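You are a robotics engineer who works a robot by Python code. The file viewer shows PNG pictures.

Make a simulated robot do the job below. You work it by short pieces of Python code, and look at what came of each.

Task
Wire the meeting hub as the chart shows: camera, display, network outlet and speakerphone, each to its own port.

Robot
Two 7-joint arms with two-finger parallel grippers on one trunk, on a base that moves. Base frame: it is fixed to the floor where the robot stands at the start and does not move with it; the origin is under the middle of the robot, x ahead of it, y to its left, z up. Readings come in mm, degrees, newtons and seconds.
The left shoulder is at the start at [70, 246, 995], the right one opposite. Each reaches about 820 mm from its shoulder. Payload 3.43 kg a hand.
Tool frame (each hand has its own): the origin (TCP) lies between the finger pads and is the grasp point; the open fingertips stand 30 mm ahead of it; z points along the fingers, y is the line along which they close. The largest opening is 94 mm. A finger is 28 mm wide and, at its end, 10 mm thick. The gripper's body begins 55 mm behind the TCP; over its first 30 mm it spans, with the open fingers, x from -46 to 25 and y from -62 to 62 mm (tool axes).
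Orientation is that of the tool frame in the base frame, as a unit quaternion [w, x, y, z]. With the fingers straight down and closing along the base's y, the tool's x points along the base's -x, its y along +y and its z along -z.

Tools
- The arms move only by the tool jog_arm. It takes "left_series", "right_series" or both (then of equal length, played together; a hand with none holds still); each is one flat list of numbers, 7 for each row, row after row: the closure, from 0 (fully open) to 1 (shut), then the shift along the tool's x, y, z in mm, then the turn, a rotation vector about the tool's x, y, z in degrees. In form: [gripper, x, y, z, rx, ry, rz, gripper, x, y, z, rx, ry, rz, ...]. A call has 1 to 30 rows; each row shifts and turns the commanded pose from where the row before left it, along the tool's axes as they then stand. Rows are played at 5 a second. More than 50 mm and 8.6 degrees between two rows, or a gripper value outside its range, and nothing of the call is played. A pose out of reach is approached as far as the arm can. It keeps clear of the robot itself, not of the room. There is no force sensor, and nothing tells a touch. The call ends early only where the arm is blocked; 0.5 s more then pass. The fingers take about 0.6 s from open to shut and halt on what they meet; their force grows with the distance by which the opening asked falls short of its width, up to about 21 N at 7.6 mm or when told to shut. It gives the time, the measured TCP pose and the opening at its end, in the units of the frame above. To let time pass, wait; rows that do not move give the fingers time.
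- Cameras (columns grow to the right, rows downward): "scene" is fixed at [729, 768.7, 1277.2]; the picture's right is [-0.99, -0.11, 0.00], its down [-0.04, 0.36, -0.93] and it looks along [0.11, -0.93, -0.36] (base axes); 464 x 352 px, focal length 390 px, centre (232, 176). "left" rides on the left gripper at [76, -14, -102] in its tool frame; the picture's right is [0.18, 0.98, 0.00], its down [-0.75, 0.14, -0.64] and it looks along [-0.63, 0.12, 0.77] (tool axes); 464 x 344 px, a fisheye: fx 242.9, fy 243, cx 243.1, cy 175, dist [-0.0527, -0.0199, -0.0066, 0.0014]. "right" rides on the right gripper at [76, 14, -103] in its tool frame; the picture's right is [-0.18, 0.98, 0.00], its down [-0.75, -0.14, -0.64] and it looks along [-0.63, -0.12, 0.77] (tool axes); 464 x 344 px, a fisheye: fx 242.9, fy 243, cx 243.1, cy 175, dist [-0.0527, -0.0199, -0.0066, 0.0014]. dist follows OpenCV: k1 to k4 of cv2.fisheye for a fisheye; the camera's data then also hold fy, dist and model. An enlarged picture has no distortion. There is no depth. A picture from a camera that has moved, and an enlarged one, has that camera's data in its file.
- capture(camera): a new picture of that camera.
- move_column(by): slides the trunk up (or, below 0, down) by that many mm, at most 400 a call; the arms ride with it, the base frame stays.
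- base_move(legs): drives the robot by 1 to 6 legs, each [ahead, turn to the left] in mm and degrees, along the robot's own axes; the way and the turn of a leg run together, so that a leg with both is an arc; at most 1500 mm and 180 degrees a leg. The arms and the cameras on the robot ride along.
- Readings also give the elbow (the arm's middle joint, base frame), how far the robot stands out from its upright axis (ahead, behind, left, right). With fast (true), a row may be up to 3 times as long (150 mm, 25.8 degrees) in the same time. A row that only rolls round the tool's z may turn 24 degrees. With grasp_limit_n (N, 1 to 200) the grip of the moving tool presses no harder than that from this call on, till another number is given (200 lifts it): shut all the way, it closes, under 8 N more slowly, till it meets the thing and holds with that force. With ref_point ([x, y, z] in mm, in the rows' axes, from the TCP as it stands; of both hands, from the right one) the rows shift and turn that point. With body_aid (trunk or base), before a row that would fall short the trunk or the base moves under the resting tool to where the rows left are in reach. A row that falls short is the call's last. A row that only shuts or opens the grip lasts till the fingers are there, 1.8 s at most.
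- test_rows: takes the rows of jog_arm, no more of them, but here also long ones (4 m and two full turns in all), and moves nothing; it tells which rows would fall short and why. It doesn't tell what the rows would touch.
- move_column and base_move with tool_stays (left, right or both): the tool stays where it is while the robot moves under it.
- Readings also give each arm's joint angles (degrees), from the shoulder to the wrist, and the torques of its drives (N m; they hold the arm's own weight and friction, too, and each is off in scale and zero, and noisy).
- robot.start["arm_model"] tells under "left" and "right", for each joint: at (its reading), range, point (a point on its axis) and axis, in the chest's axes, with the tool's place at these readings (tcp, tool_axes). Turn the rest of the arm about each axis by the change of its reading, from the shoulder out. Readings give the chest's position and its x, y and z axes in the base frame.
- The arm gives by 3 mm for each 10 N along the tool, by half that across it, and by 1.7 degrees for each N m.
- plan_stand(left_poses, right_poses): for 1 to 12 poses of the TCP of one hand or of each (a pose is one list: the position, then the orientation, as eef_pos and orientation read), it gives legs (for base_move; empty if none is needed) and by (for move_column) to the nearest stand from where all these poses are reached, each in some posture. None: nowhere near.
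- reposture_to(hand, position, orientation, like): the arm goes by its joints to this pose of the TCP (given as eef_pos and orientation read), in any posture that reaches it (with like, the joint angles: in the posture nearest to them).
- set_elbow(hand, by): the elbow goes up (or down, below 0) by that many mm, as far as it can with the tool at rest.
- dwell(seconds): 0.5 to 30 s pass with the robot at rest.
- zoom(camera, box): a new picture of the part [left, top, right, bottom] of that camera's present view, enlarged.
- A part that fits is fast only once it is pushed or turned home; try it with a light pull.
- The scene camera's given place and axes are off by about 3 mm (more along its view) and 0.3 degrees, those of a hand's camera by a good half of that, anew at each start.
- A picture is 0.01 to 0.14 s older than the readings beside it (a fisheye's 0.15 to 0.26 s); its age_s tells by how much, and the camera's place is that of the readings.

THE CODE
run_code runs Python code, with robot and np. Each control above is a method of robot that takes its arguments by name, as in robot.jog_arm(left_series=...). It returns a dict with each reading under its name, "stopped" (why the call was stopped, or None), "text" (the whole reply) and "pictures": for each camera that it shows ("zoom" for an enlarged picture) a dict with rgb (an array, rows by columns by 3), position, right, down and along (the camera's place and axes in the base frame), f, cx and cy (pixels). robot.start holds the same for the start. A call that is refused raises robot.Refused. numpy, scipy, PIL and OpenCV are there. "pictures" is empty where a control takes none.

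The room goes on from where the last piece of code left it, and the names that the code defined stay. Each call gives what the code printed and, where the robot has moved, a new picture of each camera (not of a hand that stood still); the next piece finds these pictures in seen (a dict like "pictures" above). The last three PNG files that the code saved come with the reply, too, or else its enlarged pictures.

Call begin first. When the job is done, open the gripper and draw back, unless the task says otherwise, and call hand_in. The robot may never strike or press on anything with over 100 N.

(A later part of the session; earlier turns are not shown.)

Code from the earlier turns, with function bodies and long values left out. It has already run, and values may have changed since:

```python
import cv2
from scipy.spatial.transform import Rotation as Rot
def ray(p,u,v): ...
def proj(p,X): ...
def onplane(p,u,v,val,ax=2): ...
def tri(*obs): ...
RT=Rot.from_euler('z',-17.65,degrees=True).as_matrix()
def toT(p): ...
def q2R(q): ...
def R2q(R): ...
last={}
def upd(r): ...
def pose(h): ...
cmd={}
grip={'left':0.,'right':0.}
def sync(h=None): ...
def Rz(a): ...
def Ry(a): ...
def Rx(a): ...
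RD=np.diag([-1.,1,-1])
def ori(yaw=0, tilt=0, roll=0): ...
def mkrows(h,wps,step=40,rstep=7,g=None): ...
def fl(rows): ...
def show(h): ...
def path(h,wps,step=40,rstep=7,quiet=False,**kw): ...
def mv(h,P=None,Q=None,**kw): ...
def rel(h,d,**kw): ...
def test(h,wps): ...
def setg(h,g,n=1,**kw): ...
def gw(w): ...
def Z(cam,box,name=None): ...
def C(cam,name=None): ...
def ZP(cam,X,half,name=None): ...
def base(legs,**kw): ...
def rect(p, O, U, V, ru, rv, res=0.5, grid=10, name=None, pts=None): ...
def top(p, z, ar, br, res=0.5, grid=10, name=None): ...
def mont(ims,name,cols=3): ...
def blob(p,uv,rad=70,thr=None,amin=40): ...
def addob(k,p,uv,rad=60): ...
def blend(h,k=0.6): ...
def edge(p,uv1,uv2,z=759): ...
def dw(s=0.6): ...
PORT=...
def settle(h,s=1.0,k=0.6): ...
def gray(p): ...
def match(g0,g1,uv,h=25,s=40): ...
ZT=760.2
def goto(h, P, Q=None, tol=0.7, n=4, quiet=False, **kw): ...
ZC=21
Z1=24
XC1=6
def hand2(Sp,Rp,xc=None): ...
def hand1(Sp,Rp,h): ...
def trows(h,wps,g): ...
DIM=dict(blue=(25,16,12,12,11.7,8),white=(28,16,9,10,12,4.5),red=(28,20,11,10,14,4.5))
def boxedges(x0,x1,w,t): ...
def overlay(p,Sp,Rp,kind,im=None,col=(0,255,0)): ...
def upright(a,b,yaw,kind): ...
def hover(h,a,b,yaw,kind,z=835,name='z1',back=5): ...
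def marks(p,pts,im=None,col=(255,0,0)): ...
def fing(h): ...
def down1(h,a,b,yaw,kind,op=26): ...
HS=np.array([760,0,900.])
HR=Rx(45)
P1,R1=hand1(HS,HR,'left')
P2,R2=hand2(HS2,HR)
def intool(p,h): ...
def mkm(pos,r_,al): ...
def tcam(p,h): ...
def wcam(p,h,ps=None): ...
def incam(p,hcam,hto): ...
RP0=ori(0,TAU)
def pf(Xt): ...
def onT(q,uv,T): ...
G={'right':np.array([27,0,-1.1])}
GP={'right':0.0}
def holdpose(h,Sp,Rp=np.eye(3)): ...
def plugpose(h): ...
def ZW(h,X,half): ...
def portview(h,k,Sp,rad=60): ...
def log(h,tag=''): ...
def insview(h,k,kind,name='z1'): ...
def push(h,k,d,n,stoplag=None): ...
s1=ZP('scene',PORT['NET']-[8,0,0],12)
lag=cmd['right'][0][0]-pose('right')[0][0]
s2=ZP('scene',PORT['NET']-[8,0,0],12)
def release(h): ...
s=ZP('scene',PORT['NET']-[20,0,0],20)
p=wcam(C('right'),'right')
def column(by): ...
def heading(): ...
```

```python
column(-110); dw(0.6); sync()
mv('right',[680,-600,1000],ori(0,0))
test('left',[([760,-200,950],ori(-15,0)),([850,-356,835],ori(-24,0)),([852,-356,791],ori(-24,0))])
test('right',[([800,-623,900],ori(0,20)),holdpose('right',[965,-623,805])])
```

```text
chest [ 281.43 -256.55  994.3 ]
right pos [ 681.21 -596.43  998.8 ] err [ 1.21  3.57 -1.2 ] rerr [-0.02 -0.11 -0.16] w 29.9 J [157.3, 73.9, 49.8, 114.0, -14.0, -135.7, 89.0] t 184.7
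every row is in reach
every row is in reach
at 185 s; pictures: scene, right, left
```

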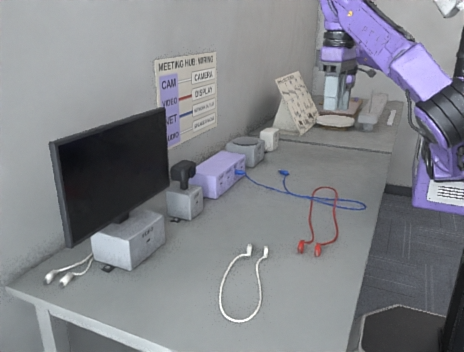

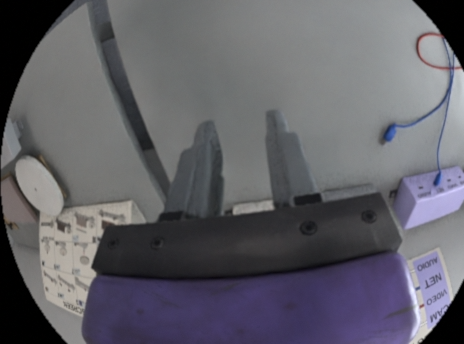

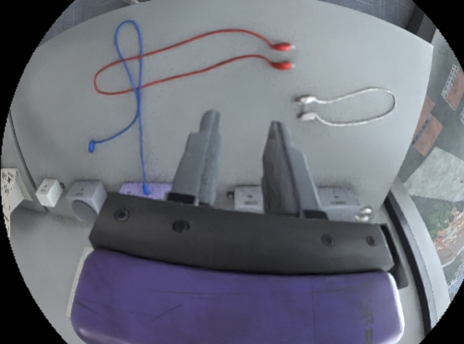

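```python
DIM['blue']=(28,14,11.7,12.5,11.7,8)
def hover(h,a,b,yaw,kind,z=835,name='z1',back=5):
    d=Rz(yaw)[:,0]
    mv(h,np.array([a,b,z])+d*back,ori(yaw,0)); settle(h)
    p=ZW(h,np.array([a,b,ZT+10])-d*12,42); s=ZP('scene',np.array([a,b,ZT+10])-d*12,18)
    mont([overlay(p,*upright(a,b,yaw,kind),kind),top(p,ZT+DIM[kind][1],(a-35,a+35),(b-35,b+35),0.125,5),s],name)
    return p
grip['left']=gw(44)
path('left',[([760,-200,950],ori(-15,0))])
p=hover('left',846,-353,-24,'blue')
```

```text
left pos [ 760.25 -200.74  951.3 ] err [ 0.25 -0.74  1.3 ] rerr [ 0.17  0.19 -0.24] w 44.0 J [113.6, 25.3, 85.2, 91.7, -29.2, -116.4, 89.7] t 187.1
left pos [ 849.87 -356.08  834.2 ] err [-0.7  -1.05 -0.8 ] rerr [0.38 0.35 0.19] w 44.0 J [96.3, -16.2, 83.2, 35.9, -43.8, -109.6, 62.1] t 188.8
at 190 s; pictures: scene, left, z1.png
```

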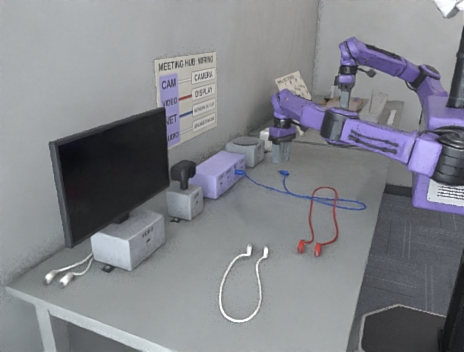

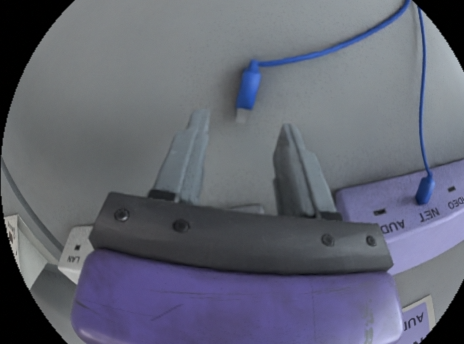

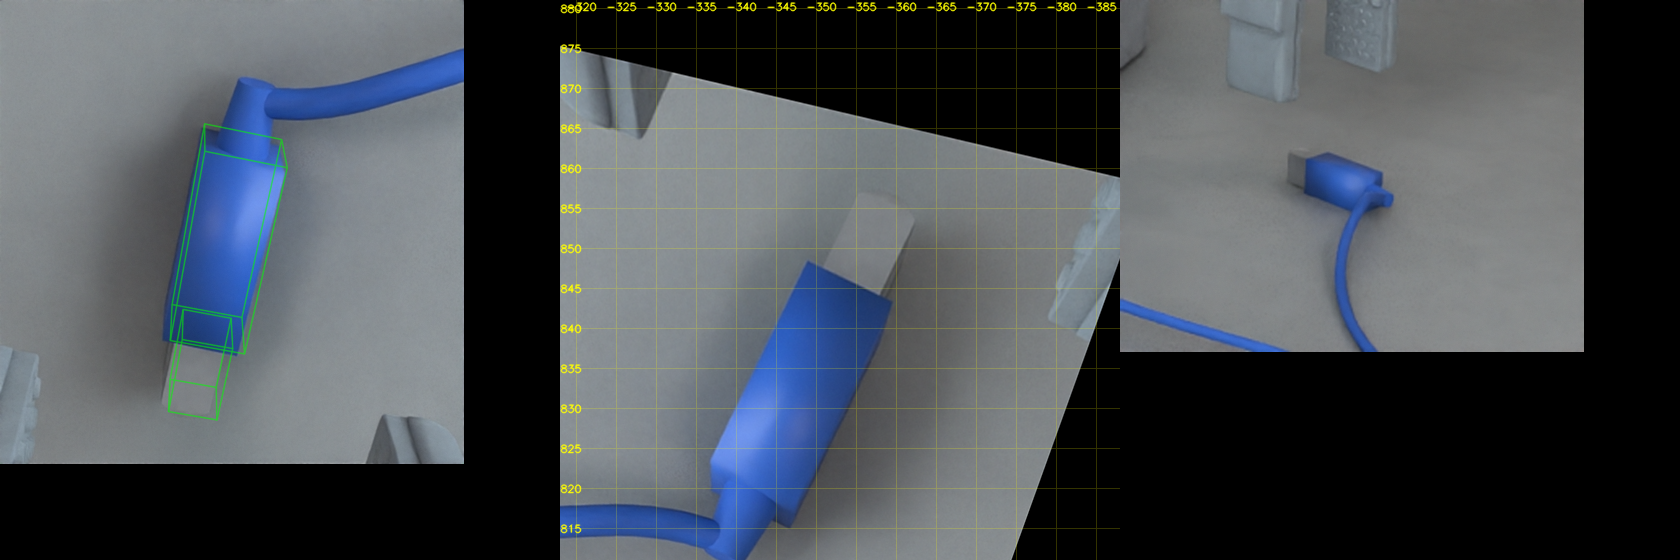

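```python
def goto(h,P,Q=None,tol=1.2,n=2,quiet=False,**kw):
    P=np.array(P,float); Q=cmd[h][1] if Q is None else Q
    mv(h,P,Q,quiet=True,**kw); dw(0.7)
    for i in range(n):
        p,R=pose(h); e=P-p; er=np.degrees(Rot.from_matrix(Q.T@R).magnitude())
        if np.abs(e).max()<tol and er<0.8: break
        blend(h,0.7 if np.abs(e).max()>2 else 0.5); mv(h,P,Q,quiet=True); dw(0.7)
    if not quiet: show(h)
def plug1(h,kind,dx=0,dz=0):
    # nominal pose of a plug in the first hand (tool frame): shoulder, axes [X,W,T]
    return np.array([XC1-dx,0,Z1+dz]),np.array([[-1,0,0],[0,0,-1],[0,-1,0.]]).T
def down1(h,a,b,yaw,kind,op=28):
    d=Rz(yaw)[:,0]; grip[h]=gw(op)
    P=np.array([a,b,0])+d*XC1
    zt=ZT+DIM[kind][1]/2+Z1+(0.8 if kind=='blue' else 0)
    mv(h,P+[0,0,zt+24],ori(yaw,0),quiet=True); settle(h,0.6)
    goto(h,P+[0,0,zt],ori(yaw,0))
    p=tcam(Z(h,[195,75,295,175]),h)
    im=overlay(p,*plug1(h,kind,0,0.8 if kind=='blue' else 0),kind)
    return p,im
p,im=down1('left',845.4,-354.7,-25.5,'blue')
mont([im],'z1')
```

```text
left pos [ 850.37 -356.34  792.5 ] err [-0.44  0.94  0.5 ] rerr [-0.23 -0.28  0.03] w 27.9 J [94.2, -15.7, 79.6, 37.7, -46.0, -103.9, 58.8] t 195.0
at 195 s; pictures: scene, left, z1.png
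```

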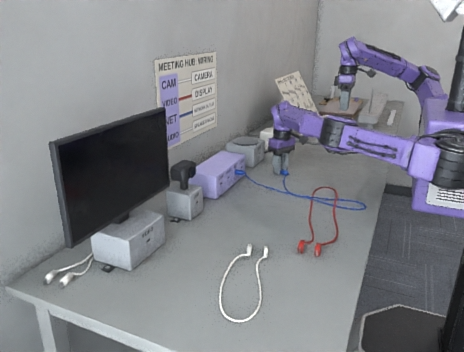

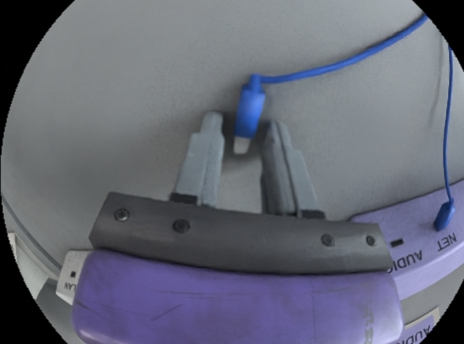

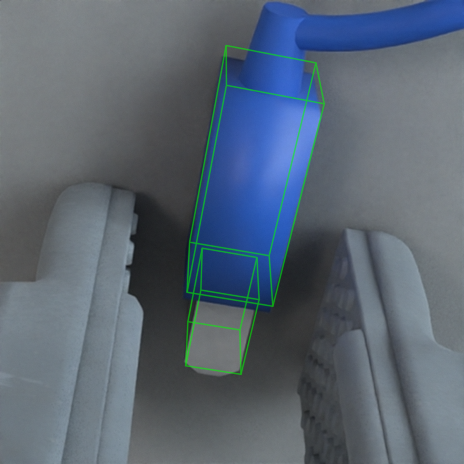

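```python
def other(h): return 'left' if h=='right' else 'right'
def hsetup(h2,Sp):
    global HS,HR
    HS=np.array(Sp,float); HR=Rx(45 if h2=='right' else -45)
def actual1(h1):
    P,R=pose(h1); Rp=R@RD.T@Rx(90 if h1=='left' else -90)
    return P+R@[0,0,Z1]-Rp@[XC1,0,0],Rp
def approach2(h2,kind,dist,dS=(0,0,0),name='z1'):
    h1=other(h2); P2,R2=hand2(HS+HR@np.array(dS,float),HR)
    goto(h2,P2-R2[:,2]*dist,R2)
    Sp,Rp=actual1(h1); Sp=Sp+Rp@np.array(dS,float)
    p1=tcam(Z(h1,[195,75,295,175]),h1); p1=wcam(p1,h1); p2=ZW(h2,HS-HR[:,0]*12,45)
    mont([overlay(p1,Sp,Rp,kind),marks(p2,fing(h2),overlay(p2,Sp,Rp,kind))],name)
    return p1,p2
setg('left',1.0,2); dw(0.4)
hsetup('right',[770,-270,900])
P1,R1=hand1(HS,HR,'left')
path('left',[([840,-350,850],None),([790,-280,905],ori(0,0)),(P1,R1)])
goto('left',P1,R1)
P2,R2=hand2(HS,HR); grip['right']=gw(36)
path('right',[([720,-450,980],ori(0,10,20)),(P2-R2[:,2]*70,R2)]); settle('right')
p1,p2=approach2('right','blue',35,(0.7,-0.8,0))
```

```text
left width 11.2
Traceback (most recent call last):
  File "code48", line 16, in <module>
    setg('left',1.0,2); dw(0.4)
                        ~~^^^^^
  File "code18", line 2, in dw
    def dw(s=0.6): return upd(robot.dwell(seconds=s))
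                              ~~~~~~~~~~~^^^^^^^^^^^
Refused: 0.4 is not a number from 0.5 to 30
at 196 s; pictures: scene, left
```

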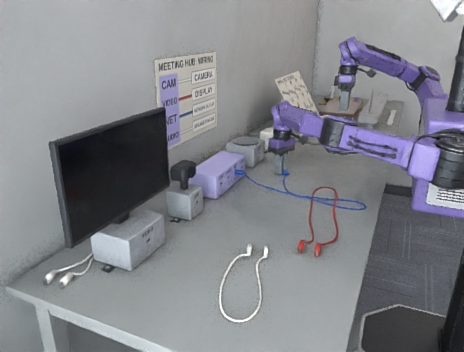

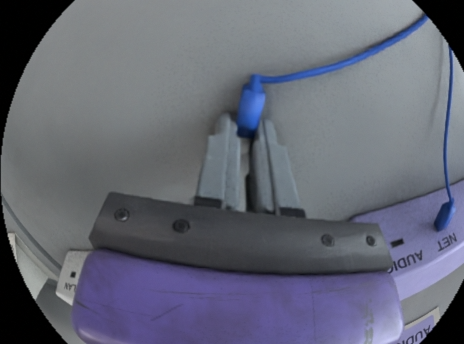

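```python
dw(0.5)
hsetup('right',[770,-270,900])
P1,R1=hand1(HS,HR,'left')
path('left',[([840,-350,850],None),([790,-280,905],ori(0,0)),(P1,R1)])
goto('left',P1,R1)
P2,R2=hand2(HS,HR); grip['right']=gw(36)
path('right',[([720,-450,980],ori(0,10,20)),(P2-R2[:,2]*70,R2)]); settle('right')
p1,p2=approach2('right','blue',35,(0.7,-0.8,0))
```

```text
left pos [ 776.4  -252.48  918.2 ] err [0.4  0.55 1.23] rerr [-0.17 -0.25  0.14] w 11.2 J [94.6, 39.7, 94.7, 100.6, -42.5, -68.4, 73.8] t 199.4
left pos [ 776.34 -252.6   918.1 ] err [0.34 0.42 1.13] rerr [-0.19 -0.2  -0.03] w 11.2 J [94.6, 39.6, 94.7, 100.5, -42.5, -68.4, 73.9] t 200.3
right pos [ 713.98 -330.37  961.1 ] err [-1.4   0.09  0.63] rerr [ 0.26 -0.11  0.25] w 35.9 J [134.3, 62.9, 63.0, 131.6, -57.3, -45.9, 86.1] t 202.5
right pos [ 727.67 -307.44  938.9 ] err [-0.38  0.33  2.26] rerr [-0.14  0.12 -0.09] w 35.9 J [129.0, 57.1, 63.2, 129.1, -64.1, -40.4, 87.8] t 207.7
at 208 s; pictures: scene, right, left, z1.png
```

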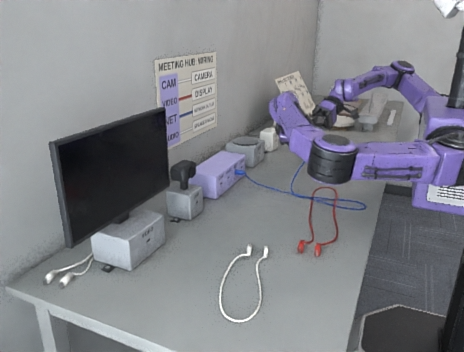

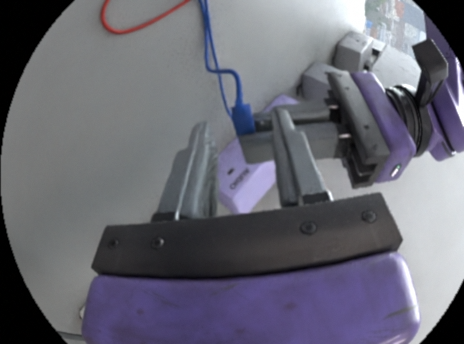

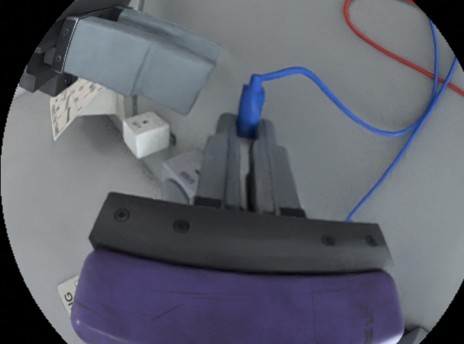

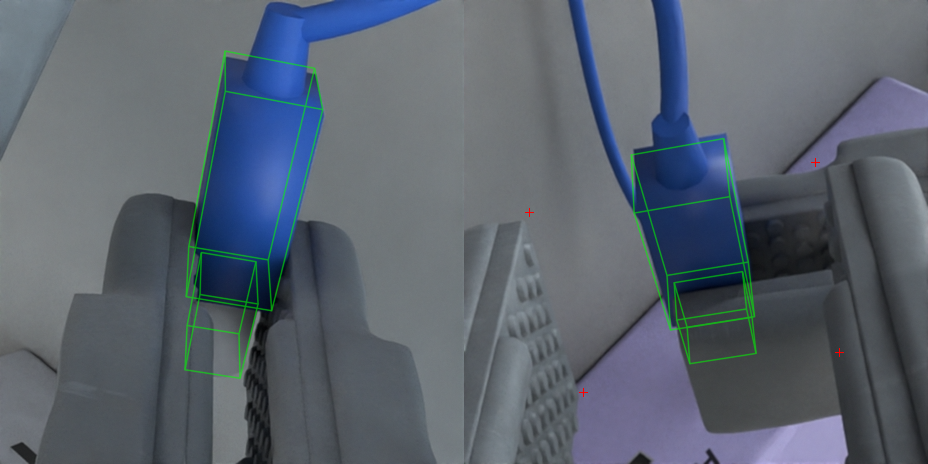

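```python
def take2(h2,kind,dS=(0,0,0)):
    h1=other(h2); Sp,Rp=actual1(h1)
    Sp=0.5*(Sp+HS)
    P2,R2=hand2(Sp+HR@np.array(dS,float),HR)
    goto(h2,P2-R2[:,2]*12,R2,quiet=True); goto(h2,P2,R2,n=1)
    setg(h2,1.0,2); dw(0.5)
    setg(h1,gw(32),2)
    rel(h1,-cmd[h1][1][:,2]*35+np.array([14,0,0]),step=15); dw(1.0)
    G[h2]=np.array([25.,0,0]); GP[h2]=0
    return sideview(h2,kind)
def sideview(h2,kind):
    h1=other(h2); Sp,Rp=plugpose(h2)
    p1=ZW(h1,Sp,30); p2=ZW(h2,Sp-Rp[:,0]*12,40)
    q1,q2=intool(p1,h2),tcam(p2,h2)
    up=lambda im: cv2.resize(im,None,fx=1.5,fy=1.5,interpolation=cv2.INTER_CUBIC)
    mont([planeview(q1,h2,kind),up(overlay(p2,Sp,Rp,kind))],'z1')
    return q1,q2
def planeview(q1,h2,kind):
    # picture laid on the plug's near side face; right = along plug, up = T ; about the pad point
    sg=1 if h2=='right' else -1
    y=sg*DIM[kind][1]/2
    im=rect(q1,RP0.T@[0,y,0]+[0,0,ZC],RP0.T@[1,0,0],RP0.T@[0,0,-1],(5,45),(-15,15),0.05,5)
    for x in range(10,45,5): cv2.putText(im,str(x),(int((x-5)/0.05)-8,12),0,0.45,(255,255,0),1,cv2.LINE_AA)
    for z in range(-10,15,5): cv2.putText(im,str(z),(0,int((15-z)/0.05)+4),0,0.45,(255,255,0),1,cv2.LINE_AA)
    return im
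q1,q2=take2('right','blue',(0,-0.8,0))
```

```text
right pos [ 740.53 -285.19  912.4 ] err [ 0.86 -0.95 -1.37] rerr [-0.   -0.19  0.28] w 35.9 J [127.0, 50.6, 60.5, 126.6, -72.1, -34.1, 92.4] t 214.2
right width 12.8
left width 31.9
left pos [ 792.08 -225.56  943.6 ] err [2.08 2.72 1.88] rerr [-0.33 -0.39  0.05] w 31.9 J [95.6, 41.3, 97.0, 97.3, -37.7, -74.3, 72.8] t 217.5
at 218 s; pictures: scene, right, left, z1.png
```

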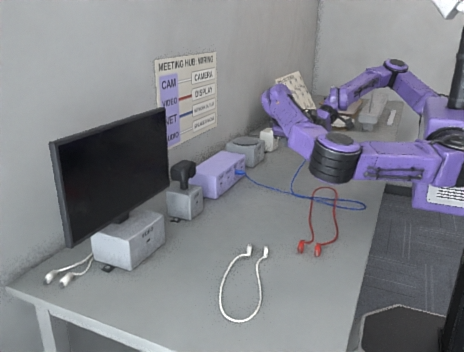

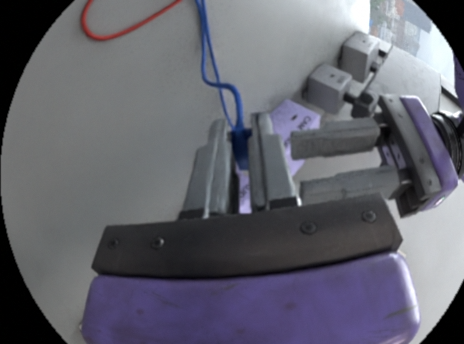

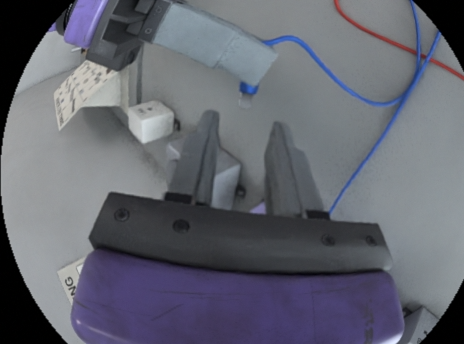

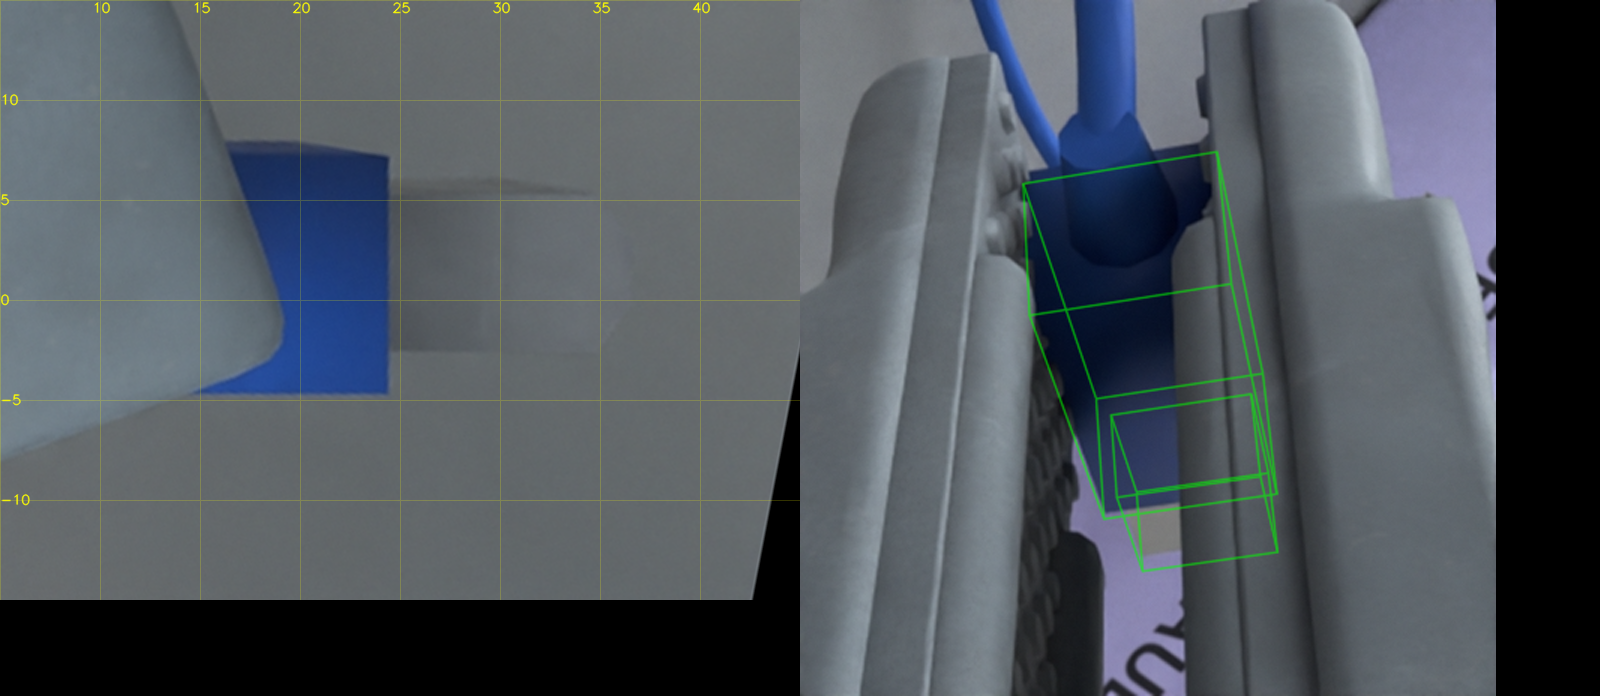

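```python
G['right']=np.array([23.8,0,0.3])
def parkpose(h):
    c=RT.T@np.array(last['chest position']); sg=1 if h=='left' else -1
    return np.array([c[0]+350,c[1]+sg*310,1080]),ori(-10*sg,0)
def locate(h,k,kind):
    X0=np.array(PORT[k],float); sg=1 if h=='right' else -1
    os_=[portview(h,k,X0+d) for d in ([-43,75*sg,10],[-43,-47*sg,10],[-35,-50*sg,30])]
    obs=[(o[0],*o[1]) for o in os_ if o[1] is not None]
    X,res=tri(*obs); print(k,X,res,len(obs))
    mont([marks(o[0],[X]) for o in os_],'z2')
    return X,res
path('left',[([740,-100,1020],ori(0,0,-15)),parkpose('left')])
path('right',[holdpose('right',[840,-480,870],Rx(5))])
PORT['lan']=[958,-623,805.5]
X,res=locate('right','lan','blue')
```

```text
left pos [ 633.52   55.08 1082.  ] err [1.92 1.15 2.  ] rerr [ 0.03 -0.36  0.12] w 31.9 J [151.6, 68.1, 70.5, 110.6, 15.9, -159.5, 106.7] t 221.0
right pos [ 808.48 -477.65  889.8 ] err [-0.53  4.04  0.44] rerr [ 0.06 -0.01 -0.17] w 12.8 J [134.8, 55.1, 51.2, 112.9, -59.3, -76.2, 74.4] t 222.6
lan [ 956.95 -622.01  805.4 ] [0.08 0.16 0.11] 3
at 229 s; pictures: scene, right, left, z2.png
```

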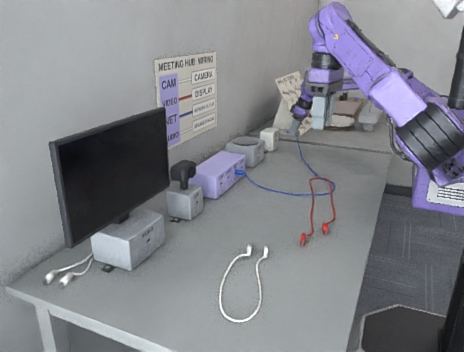

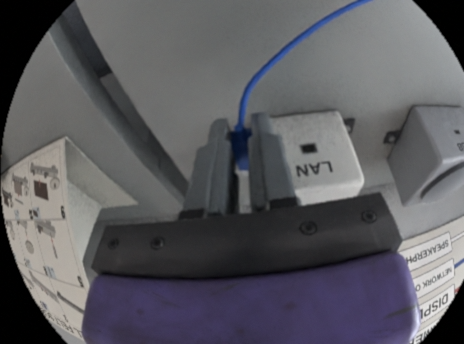

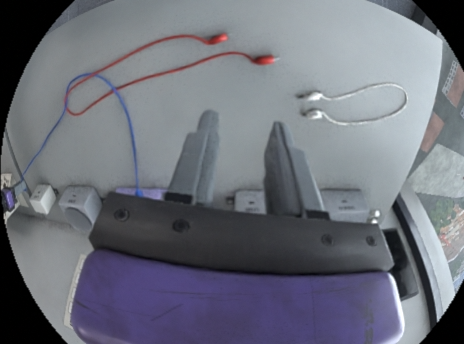

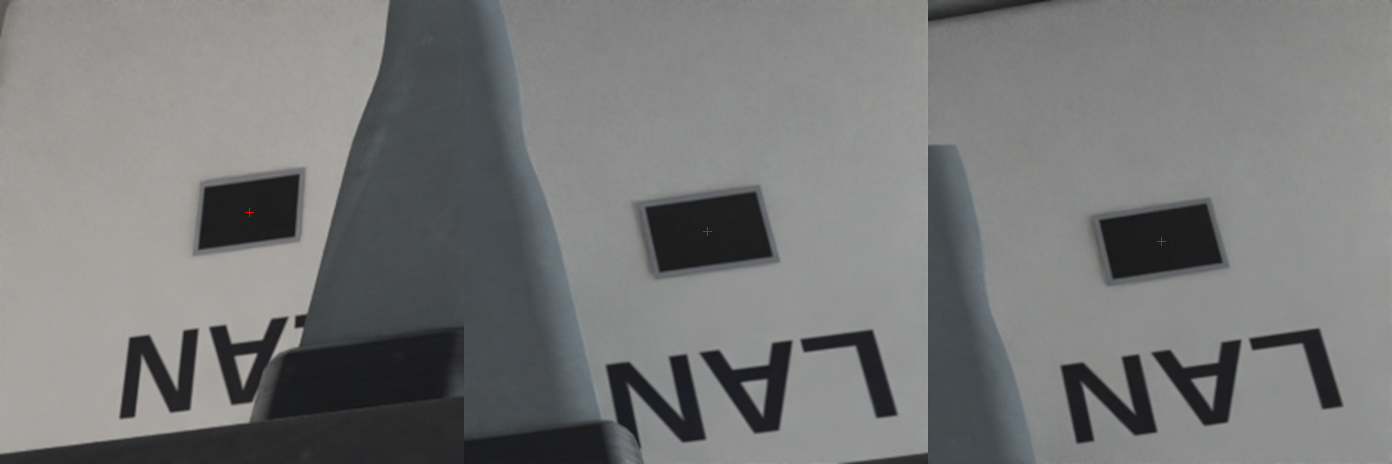

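```python
PORT['lan']=X
def lineup(h,k,kind,gap=3):
    X=np.array(PORT[k]); l=DIM[kind][3]
    goto(h,*holdpose(h,X-[l+gap+12,0,0]),quiet=True)
    errs=[plugpose(h)[0]-(X-[l+gap+12,0,0])]
    for i in range(3):
        rel(h,[3,0,0],quiet=True); dw(0.6); errs.append(plugpose(h)[0]-(X-[l+gap+12-3*(i+1),0,0]))
    e=np.mean(errs,0); print('errs',np.array(errs).round(1).tolist())
    P,Q=cmd[h]; cmd[h]=(P+e,Q)
    mv(h,P+[3,0,0],quiet=True); dw(1.0)
    return insview(h,k,kind)
s,p=lineup('right','lan','blue')
```

```text
errs [[0.7, 0.6, -0.7], [-0.3, 0.3, -1.6], [-0.8, -0.3, -0.4], [-1.2, -0.6, -2.1]]
shoulder-port [-17.14  -0.24   1.65] rot [ 0.07 -0.15  0.14] tq [12.27, -5.68, 7.48, -2.75, -0.11, 0.15, 0.1]
at 237 s; pictures: scene, right, z1.png
```

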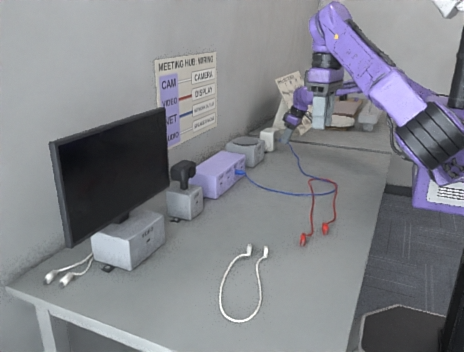

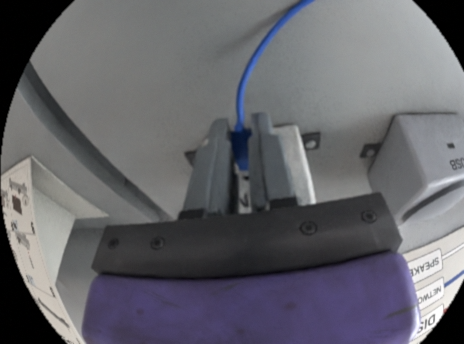

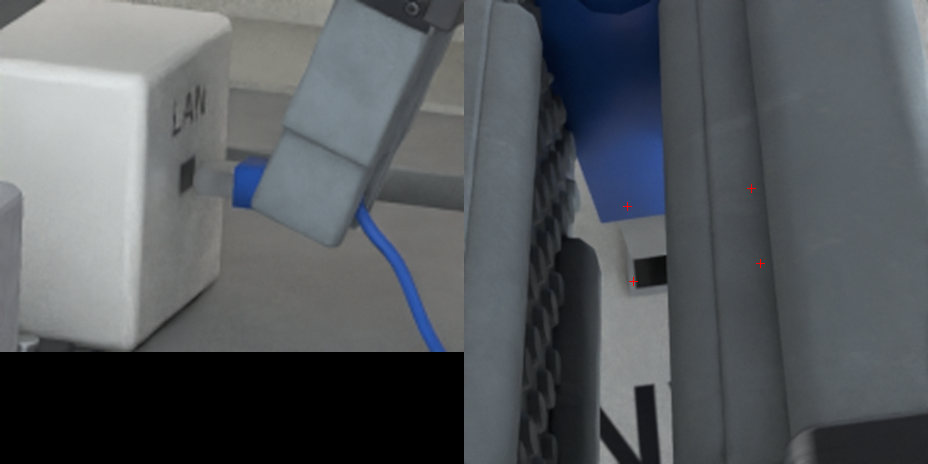

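```python
push('right','lan',[0,0.3,-0.4],1)
push('right','lan',[2,0,0],14,7.5)
s,p=insview('right','lan','blue')
```

```text
sh-port [-17.14  -0.24   1.65] lag [ 1.69  0.64 -1.97] rot [ 0.07 -0.15  0.14] tq [12.19, -5.98, 7.39, -2.73, -0.13, 0.14, 0.09]
sh-port [-15.65   0.34   0.15] lag [ 2.2   0.06 -0.47] rot [ 0.07 -0.15  0.14] tq [12.22, -5.44, 7.43, -2.71, -0.13, 0.16, 0.09]
sh-port [-13.25   0.05   0.05] lag [ 1.8   0.34 -0.37] rot [ 0.07 -0.15  0.14] tq [12.52, -5.3, 7.36, -2.76, -0.12, 0.13, 0.11]
sh-port [-10.65   0.94   0.19] lag [ 1.16 -0.6  -0.57] rot [ 0.08 -0.04  0.02] tq [12.78, -7.01, 8.14, -2.94, -0.11, 0.4, 0.07]
sh-port [-8.58  0.71 -0.43] lag [ 1.01 -0.44 -0.07] rot [ 0.06  0.19 -0.1 ] tq [12.83, -7.22, 8.04, -3.49, -0.27, 0.57, 0.09]
sh-port [-6.95  0.97  0.94] lag [ 1.43 -0.74 -1.37] rot [-0.03  0.06 -0.11] tq [12.85, -6.12, 7.81, -3.5, -0.32, 0.43, 0.11]
sh-port [-5.7   0.63  1.07] lag [ 2.14 -0.31 -1.57] rot [0.04 0.19 0.01] tq [13.18, -6.15, 7.78, -3.75, -0.42, 0.53, 0.11]
sh-port [-4.94 -0.16 -0.01] lag [ 3.33  0.59 -0.57] rot [0.11 0.33 0.16] tq [14.1, -5.8, 8.25, -4.68, -0.78, 0.82, 0.13]
sh-port [-5.38  0.65  0.67] lag [ 5.69 -0.24 -1.37] rot [0.08 0.55 0.15] tq [14.5, -6.1, 8.88, -5.03, -0.92, 1.07, 0.12]
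sh-port [-2.35 -0.39 -0.01] lag [ 4.74  0.81 -0.57] rot [0.11 0.33 0.16] tq [13.93, -6.21, 8.21, -4.59, -0.76, 0.96, 0.1]
sh-port [ 1.19 -0.46  0.23] lag [ 3.16  0.83 -0.87] rot [0.12 0.45 0.05] tq [14.5, -6.27, 8.79, -5.12, -0.84, 1.07, 0.1]
sh-port [ 1.26 -0.43  0.25] lag [ 4.97  0.77 -1.07] rot [0.06 0.78 0.04] tq [15.46, -7.0, 9.51, -6.0, -1.2, 1.61, 0.09]
sh-port [ 1.4  -0.47  0.22] lag [ 6.75  0.8  -1.17] rot [0.03 1.02 0.05] tq [16.15, -8.3, 10.34, -6.71, -1.43, 2.24, 0.06]
sh-port [ 1.98 -1.54  0.27] lag [ 8.13  1.76 -1.27] rot [-0.08  1.12 -0.09] tq [16.24, -9.08, 10.53, -6.39, -1.33, 2.32, 0.03]
shoulder-port [ 1.98 -1.54  0.27] rot [-0.08  1.12 -0.09] tq [16.24, -9.08, 10.53, -6.39, -1.33, 2.32, 0.03]
at 252 s; pictures: scene, right, z1.png
```

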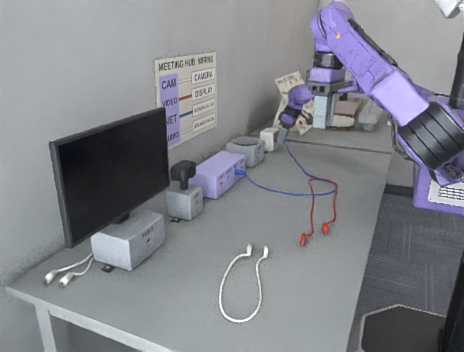

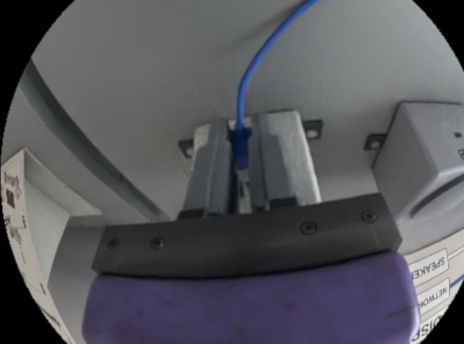

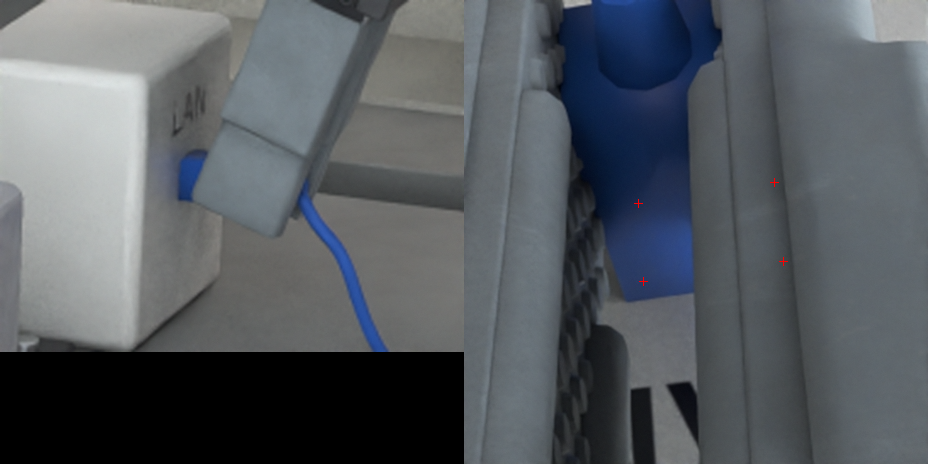

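```python
def pulltest(h,k,n=2):
    lag=cmd[h][0][0]-pose(h)[0][0]
    print('pull'); push(h,k,[-lag,0,0],1); push(h,k,[-1.2,0,0],n)
pulltest('right','lan')
release('right')
s=ZP('scene',PORT['lan']-[20,0,0],16)
mv('right',[720,-480,1000],ori(0,0)); settle('right')
p=wcam(C('left'),'left'); s2=Z('scene',[230,130,360,260])
mont([s,s2,top(p,ZT+3,(480,1000),(-500,480),1.4,50)],'z1')
```

```text
pull
sh-port [ 1.98 -1.39  0.34] lag [ 0.38  1.57 -0.77] rot [-0.14  0.04 -0.13] tq [12.87, -7.97, 8.3, -1.94, 0.4, 0.38, -0.02]
sh-port [ 1.   0.5 -0.3] lag [ 0.19 -0.31 -0.07] rot [-0.13 -0.07 -0.13] tq [12.1, -6.14, 7.27, -1.22, 0.52, -0.01, 0.01]
sh-port [ 1.02  0.45 -0.2 ] lag [-1.04 -0.22 -0.17] rot [-0.01 -0.05 -0.11] tq [12.68, -5.22, 7.09, -1.98, 0.25, -0.18, 0.07]
right width 30.0
right pos [ 889.75 -621.59  894.  ] err [0.63 0.13 1.08] rerr [ 0.05 -0.05  0.1 ] w 30.0 J [129.0, 57.1, 50.4, 87.8, -55.6, -79.7, 48.2] t 257.4
right pos [ 718.52 -479.2  1000.  ] err [-1.48  0.8  -0.  ] rerr [-0.02 -0.11  0.3 ] w 30.0 J [152.5, 49.2, 49.5, 108.7, -16.4, -110.4, 82.4] t 260.3
at 261 s; pictures: scene, right
```

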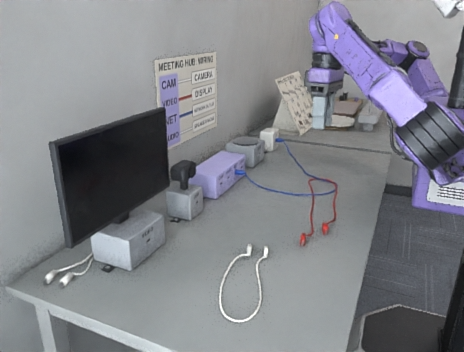

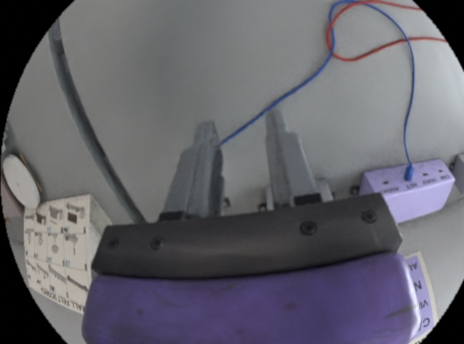

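View /workdir/runs/start0/z1.png

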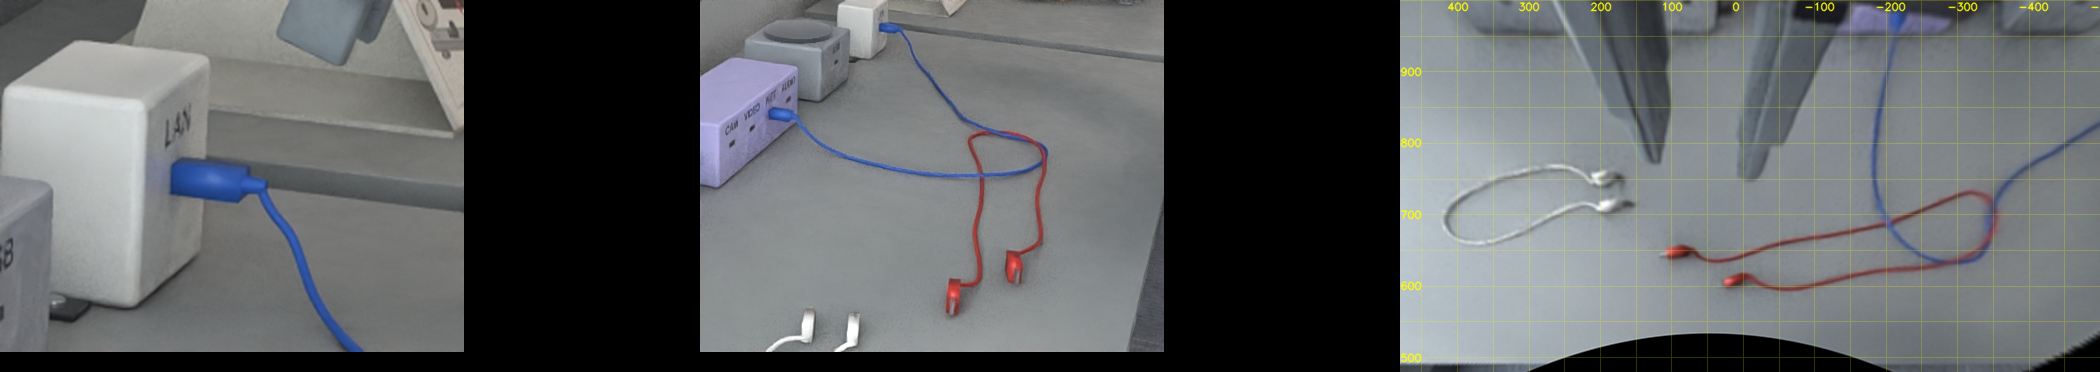

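```python
mv('right',[650,-330,900],ori(0,0)); setg('right',0,2); settle('right')
p=ZW('right',[680,-300,762],70)
s=ZP('scene',[680,-310,762],25)
mont([top(p,ZT+3,(600,780),(-400,-180),0.3,0),s],'z1')
```

```text
right pos [ 650.01 -331.84  898.4 ] err [ 0.01 -1.84 -1.6 ] rerr [-0.19  0.26 -0.16] w 30.0 J [142.3, 31.2, 57.2, 122.4, -28.1, -82.2, 95.1] t 263.0
right width 94.1
at 265 s; pictures: scene, right, z1.png
```

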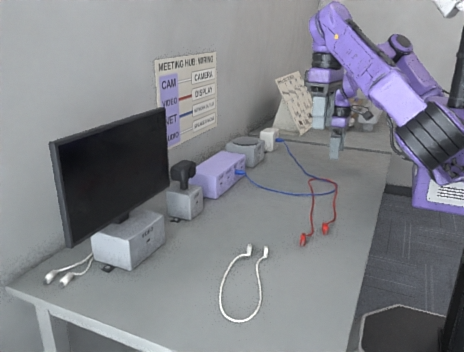

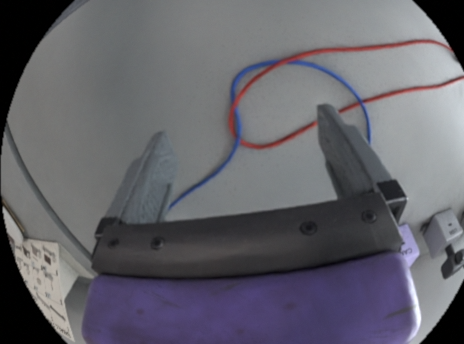

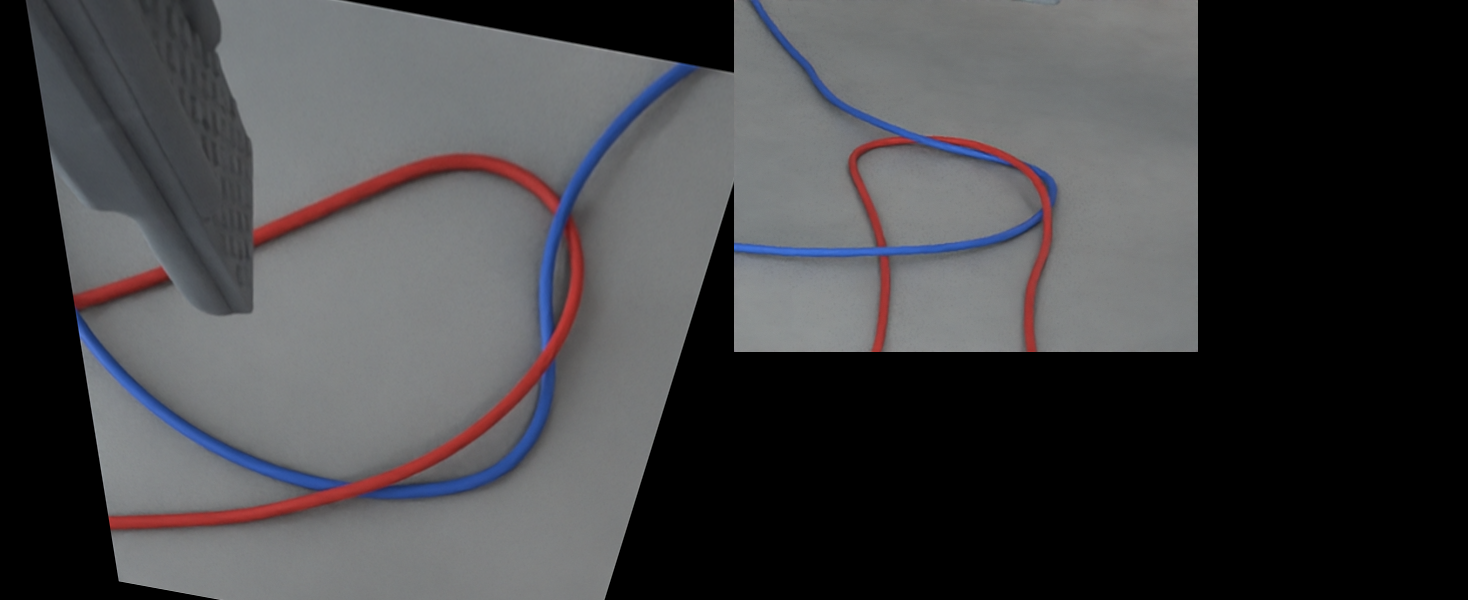

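```python
mv('right',[660,-500,1000],ori(0,0))
grip['left']=gw(44)
path('left',[([720,170,950],ori(-50,0))])
def hover(h,a,b,yaw,kind,z=835,name='z1',back=5):
    d=Rz(yaw)[:,0]
    mv(h,np.array([a,b,z])+d*back,ori(yaw,0)); settle(h)
    p=ZW(h,np.array([a,b,ZT+10])-d*12,42); s=ZP('scene',np.array([a,b,ZT+10])-d*12,18)
    c=np.array([a,b,0])-d*8
    mont([overlay(p,*upright(a,b,yaw,kind),kind),top(p,ZT+DIM[kind][1],(c[0]-30,c[0]+30),(c[1]-30,c[1]+30),0.125,5),s],name)
    return p
p=hover('left',759,183,-74.5,'white')
```

```text
right pos [ 658.73 -498.75 1000.8 ] err [-1.27  1.25  0.8 ] rerr [-0.15 -0.21 -0.04] w 94.1 J [155.3, 62.1, 54.7, 120.4, -13.0, -121.1, 93.9] t 266.5
left pos [720.13 169.1  950.6 ] err [ 0.13 -0.9   0.6 ] rerr [0.16 0.03 0.33] w 44.1 J [121.4, 78.6, 79.1, 102.1, -26.4, -138.7, 26.5] t 268.2
left pos [761.69 178.97 837.7 ] err [1.36 0.79 2.7 ] rerr [0.33 0.16 0.12] w 44.1 J [106.3, 76.2, 76.8, 97.7, -48.8, -112.9, -17.2] t 269.5
at 271 s; pictures: scene, right, left, z1.png
```

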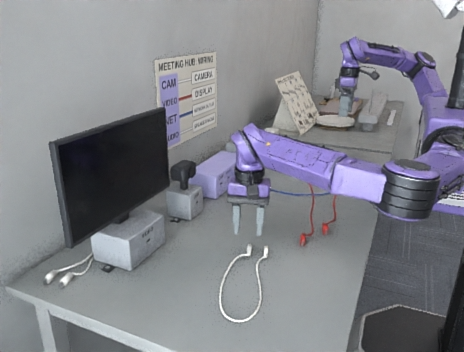

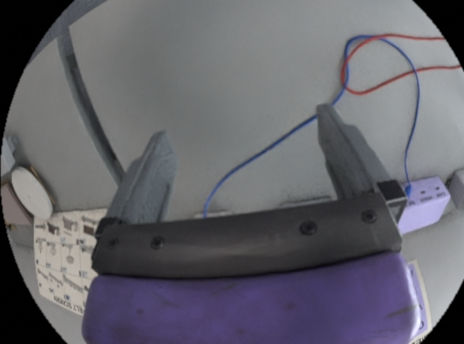

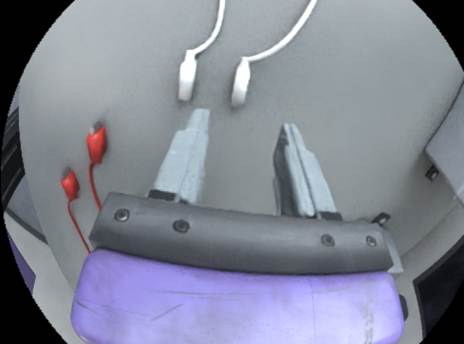

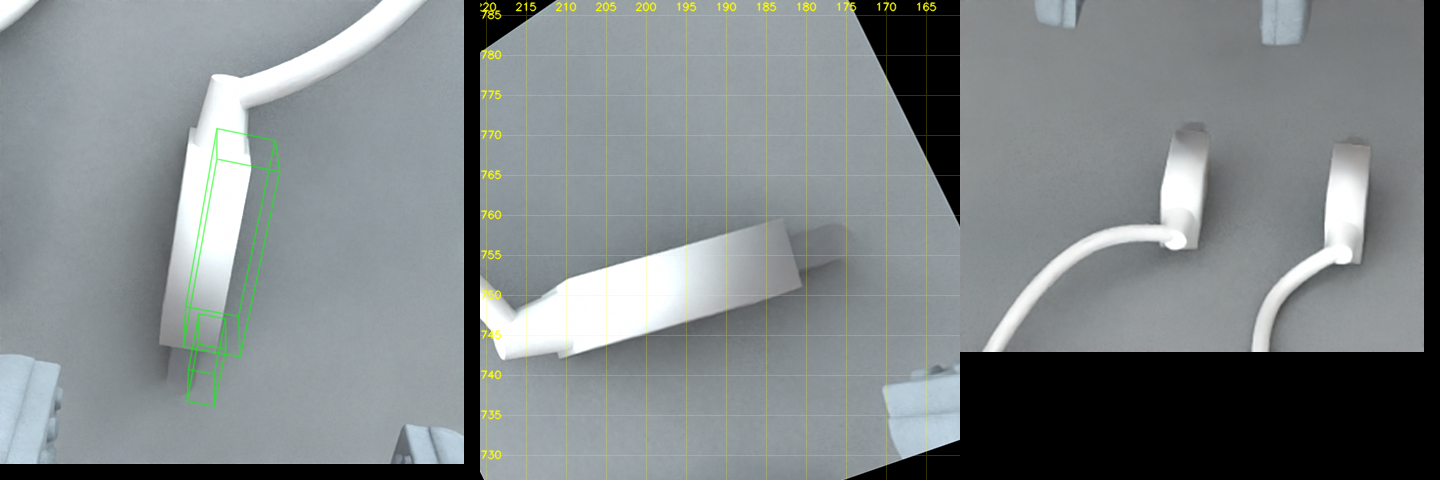

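```python
p,im=down1('left',755.3,181.8,-74.5,'white',op=24)
mont([im],'z1')
```

```text
left pos [755.93 176.3  791.9 ] err [-0.97  0.28 -0.3 ] rerr [ 0.08  0.08 -0.04] w 24.1 J [102.8, 77.4, 74.2, 99.9, -55.0, -104.5, -20.4] t 273.5
at 273 s; pictures: scene, left, z1.png
```

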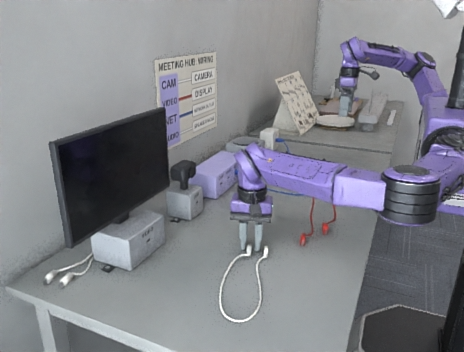

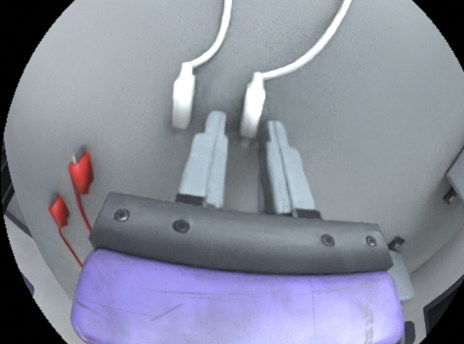

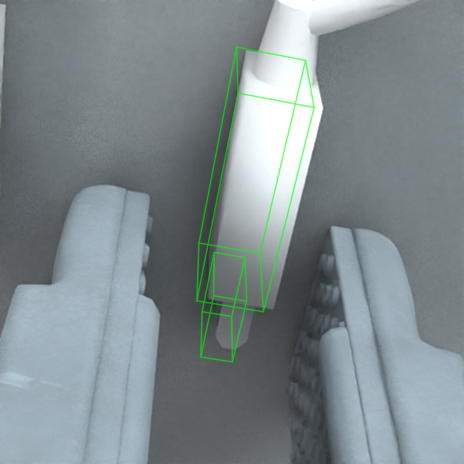

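```python
def tohandover(h2,kind,Sp,via,dS=(0,0,0),via2=None):
    h1=other(h2); sg=1 if h2=='right' else -1
    hsetup(h2,Sp); P1,R1=hand1(HS,HR,h1)
    ok=path(h1,via+[(P1,R1)],step=30)
    if not ok: return
    goto(h1,P1,R1)
    P2,R2=hand2(HS,HR); grip[h2]=gw(38 if kind!='red' else 42)
    ok=path(h2,(via2 or [(HS+[-50,-180*sg,80],ori(0,10,20*sg))])+[(P2-R2[:,2]*70,R2)]); settle(h2)
    if not ok: return
    return approach2(h2,kind,35,dS)
setg('left',1.0,2); dw(0.5)
_=tohandover('right','white',[780,-220,900],[([757,176,850],None),([790,50,900],ori(-45,0)),([790,-150,915],ori(0,0))])
```

```text
left width 8.0
left pos [ 785.59 -202.54  915.5 ] err [-0.41  0.49 -1.47] rerr [-0.07 -0.23  0.25] w 8.0 J [103.4, 46.3, 83.7, 100.8, -32.0, -66.7, 62.6] t 279.5
left pos [ 785.81 -202.89  915.8 ] err [-0.19  0.14 -1.17] rerr [-0.3  -0.14  0.07] w 8.0 J [103.7, 46.0, 83.7, 100.5, -31.8, -66.9, 62.9] t 283.1
right pos [ 724.6  -277.99  963.1 ] err [-0.78  2.48  2.63] rerr [ 0.36  0.11 -0.07] w 37.9 J [130.6, 51.0, 66.2, 126.9, -63.2, -41.4, 93.7] t 285.2
right pos [ 738.37 -257.97  936.7 ] err [ 1.03 -0.76 -0.51] rerr [ 0.36  0.11 -0.07] w 37.9 J [128.1, 45.2, 63.6, 124.2, -70.0, -35.6, 96.2] t 289.1
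at 289 s; pictures: scene, right, left, z1.png
```

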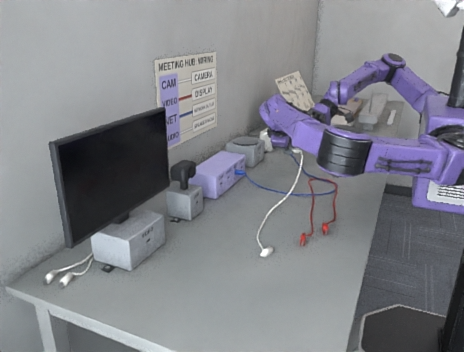

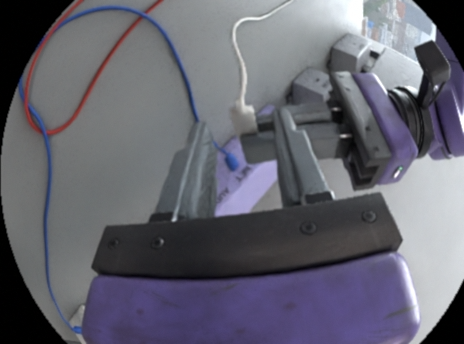

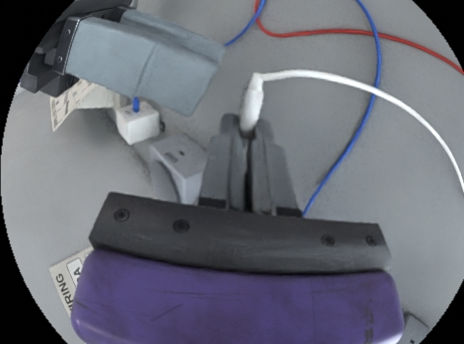

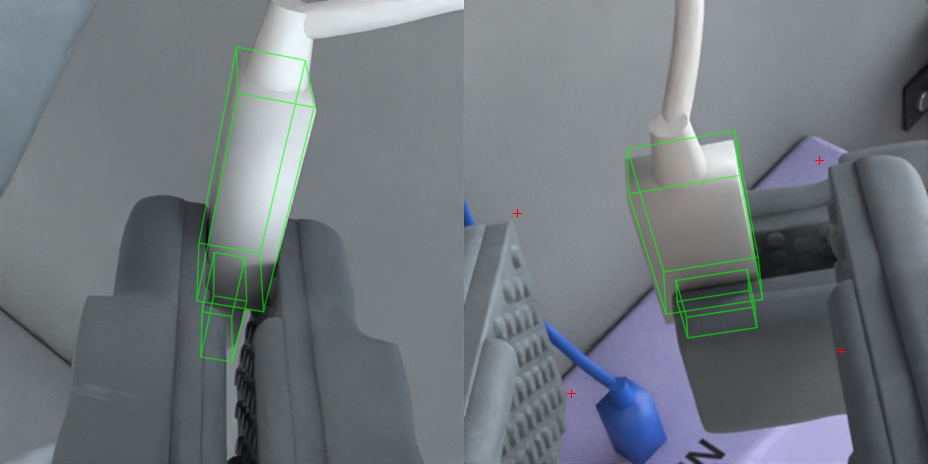

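```python
q1,q2=take2('right','white')
```

```text
right pos [ 748.52 -235.43  912.6 ] err [-0.73 -1.59 -0.72] rerr [-0.28  0.12 -0.04] w 37.9 J [125.4, 39.7, 62.3, 121.0, -76.3, -31.2, 99.7] t 294.6
right width 15.0
left width 32.0
left pos [ 801.25 -176.89  939.7 ] err [ 1.25  1.39 -2.02] rerr [ 0.01  0.11 -0.14] w 32.0 J [104.9, 47.1, 84.1, 96.2, -26.7, -72.5, 61.0] t 298.0
at 299 s; pictures: scene, right, left, z1.png
```

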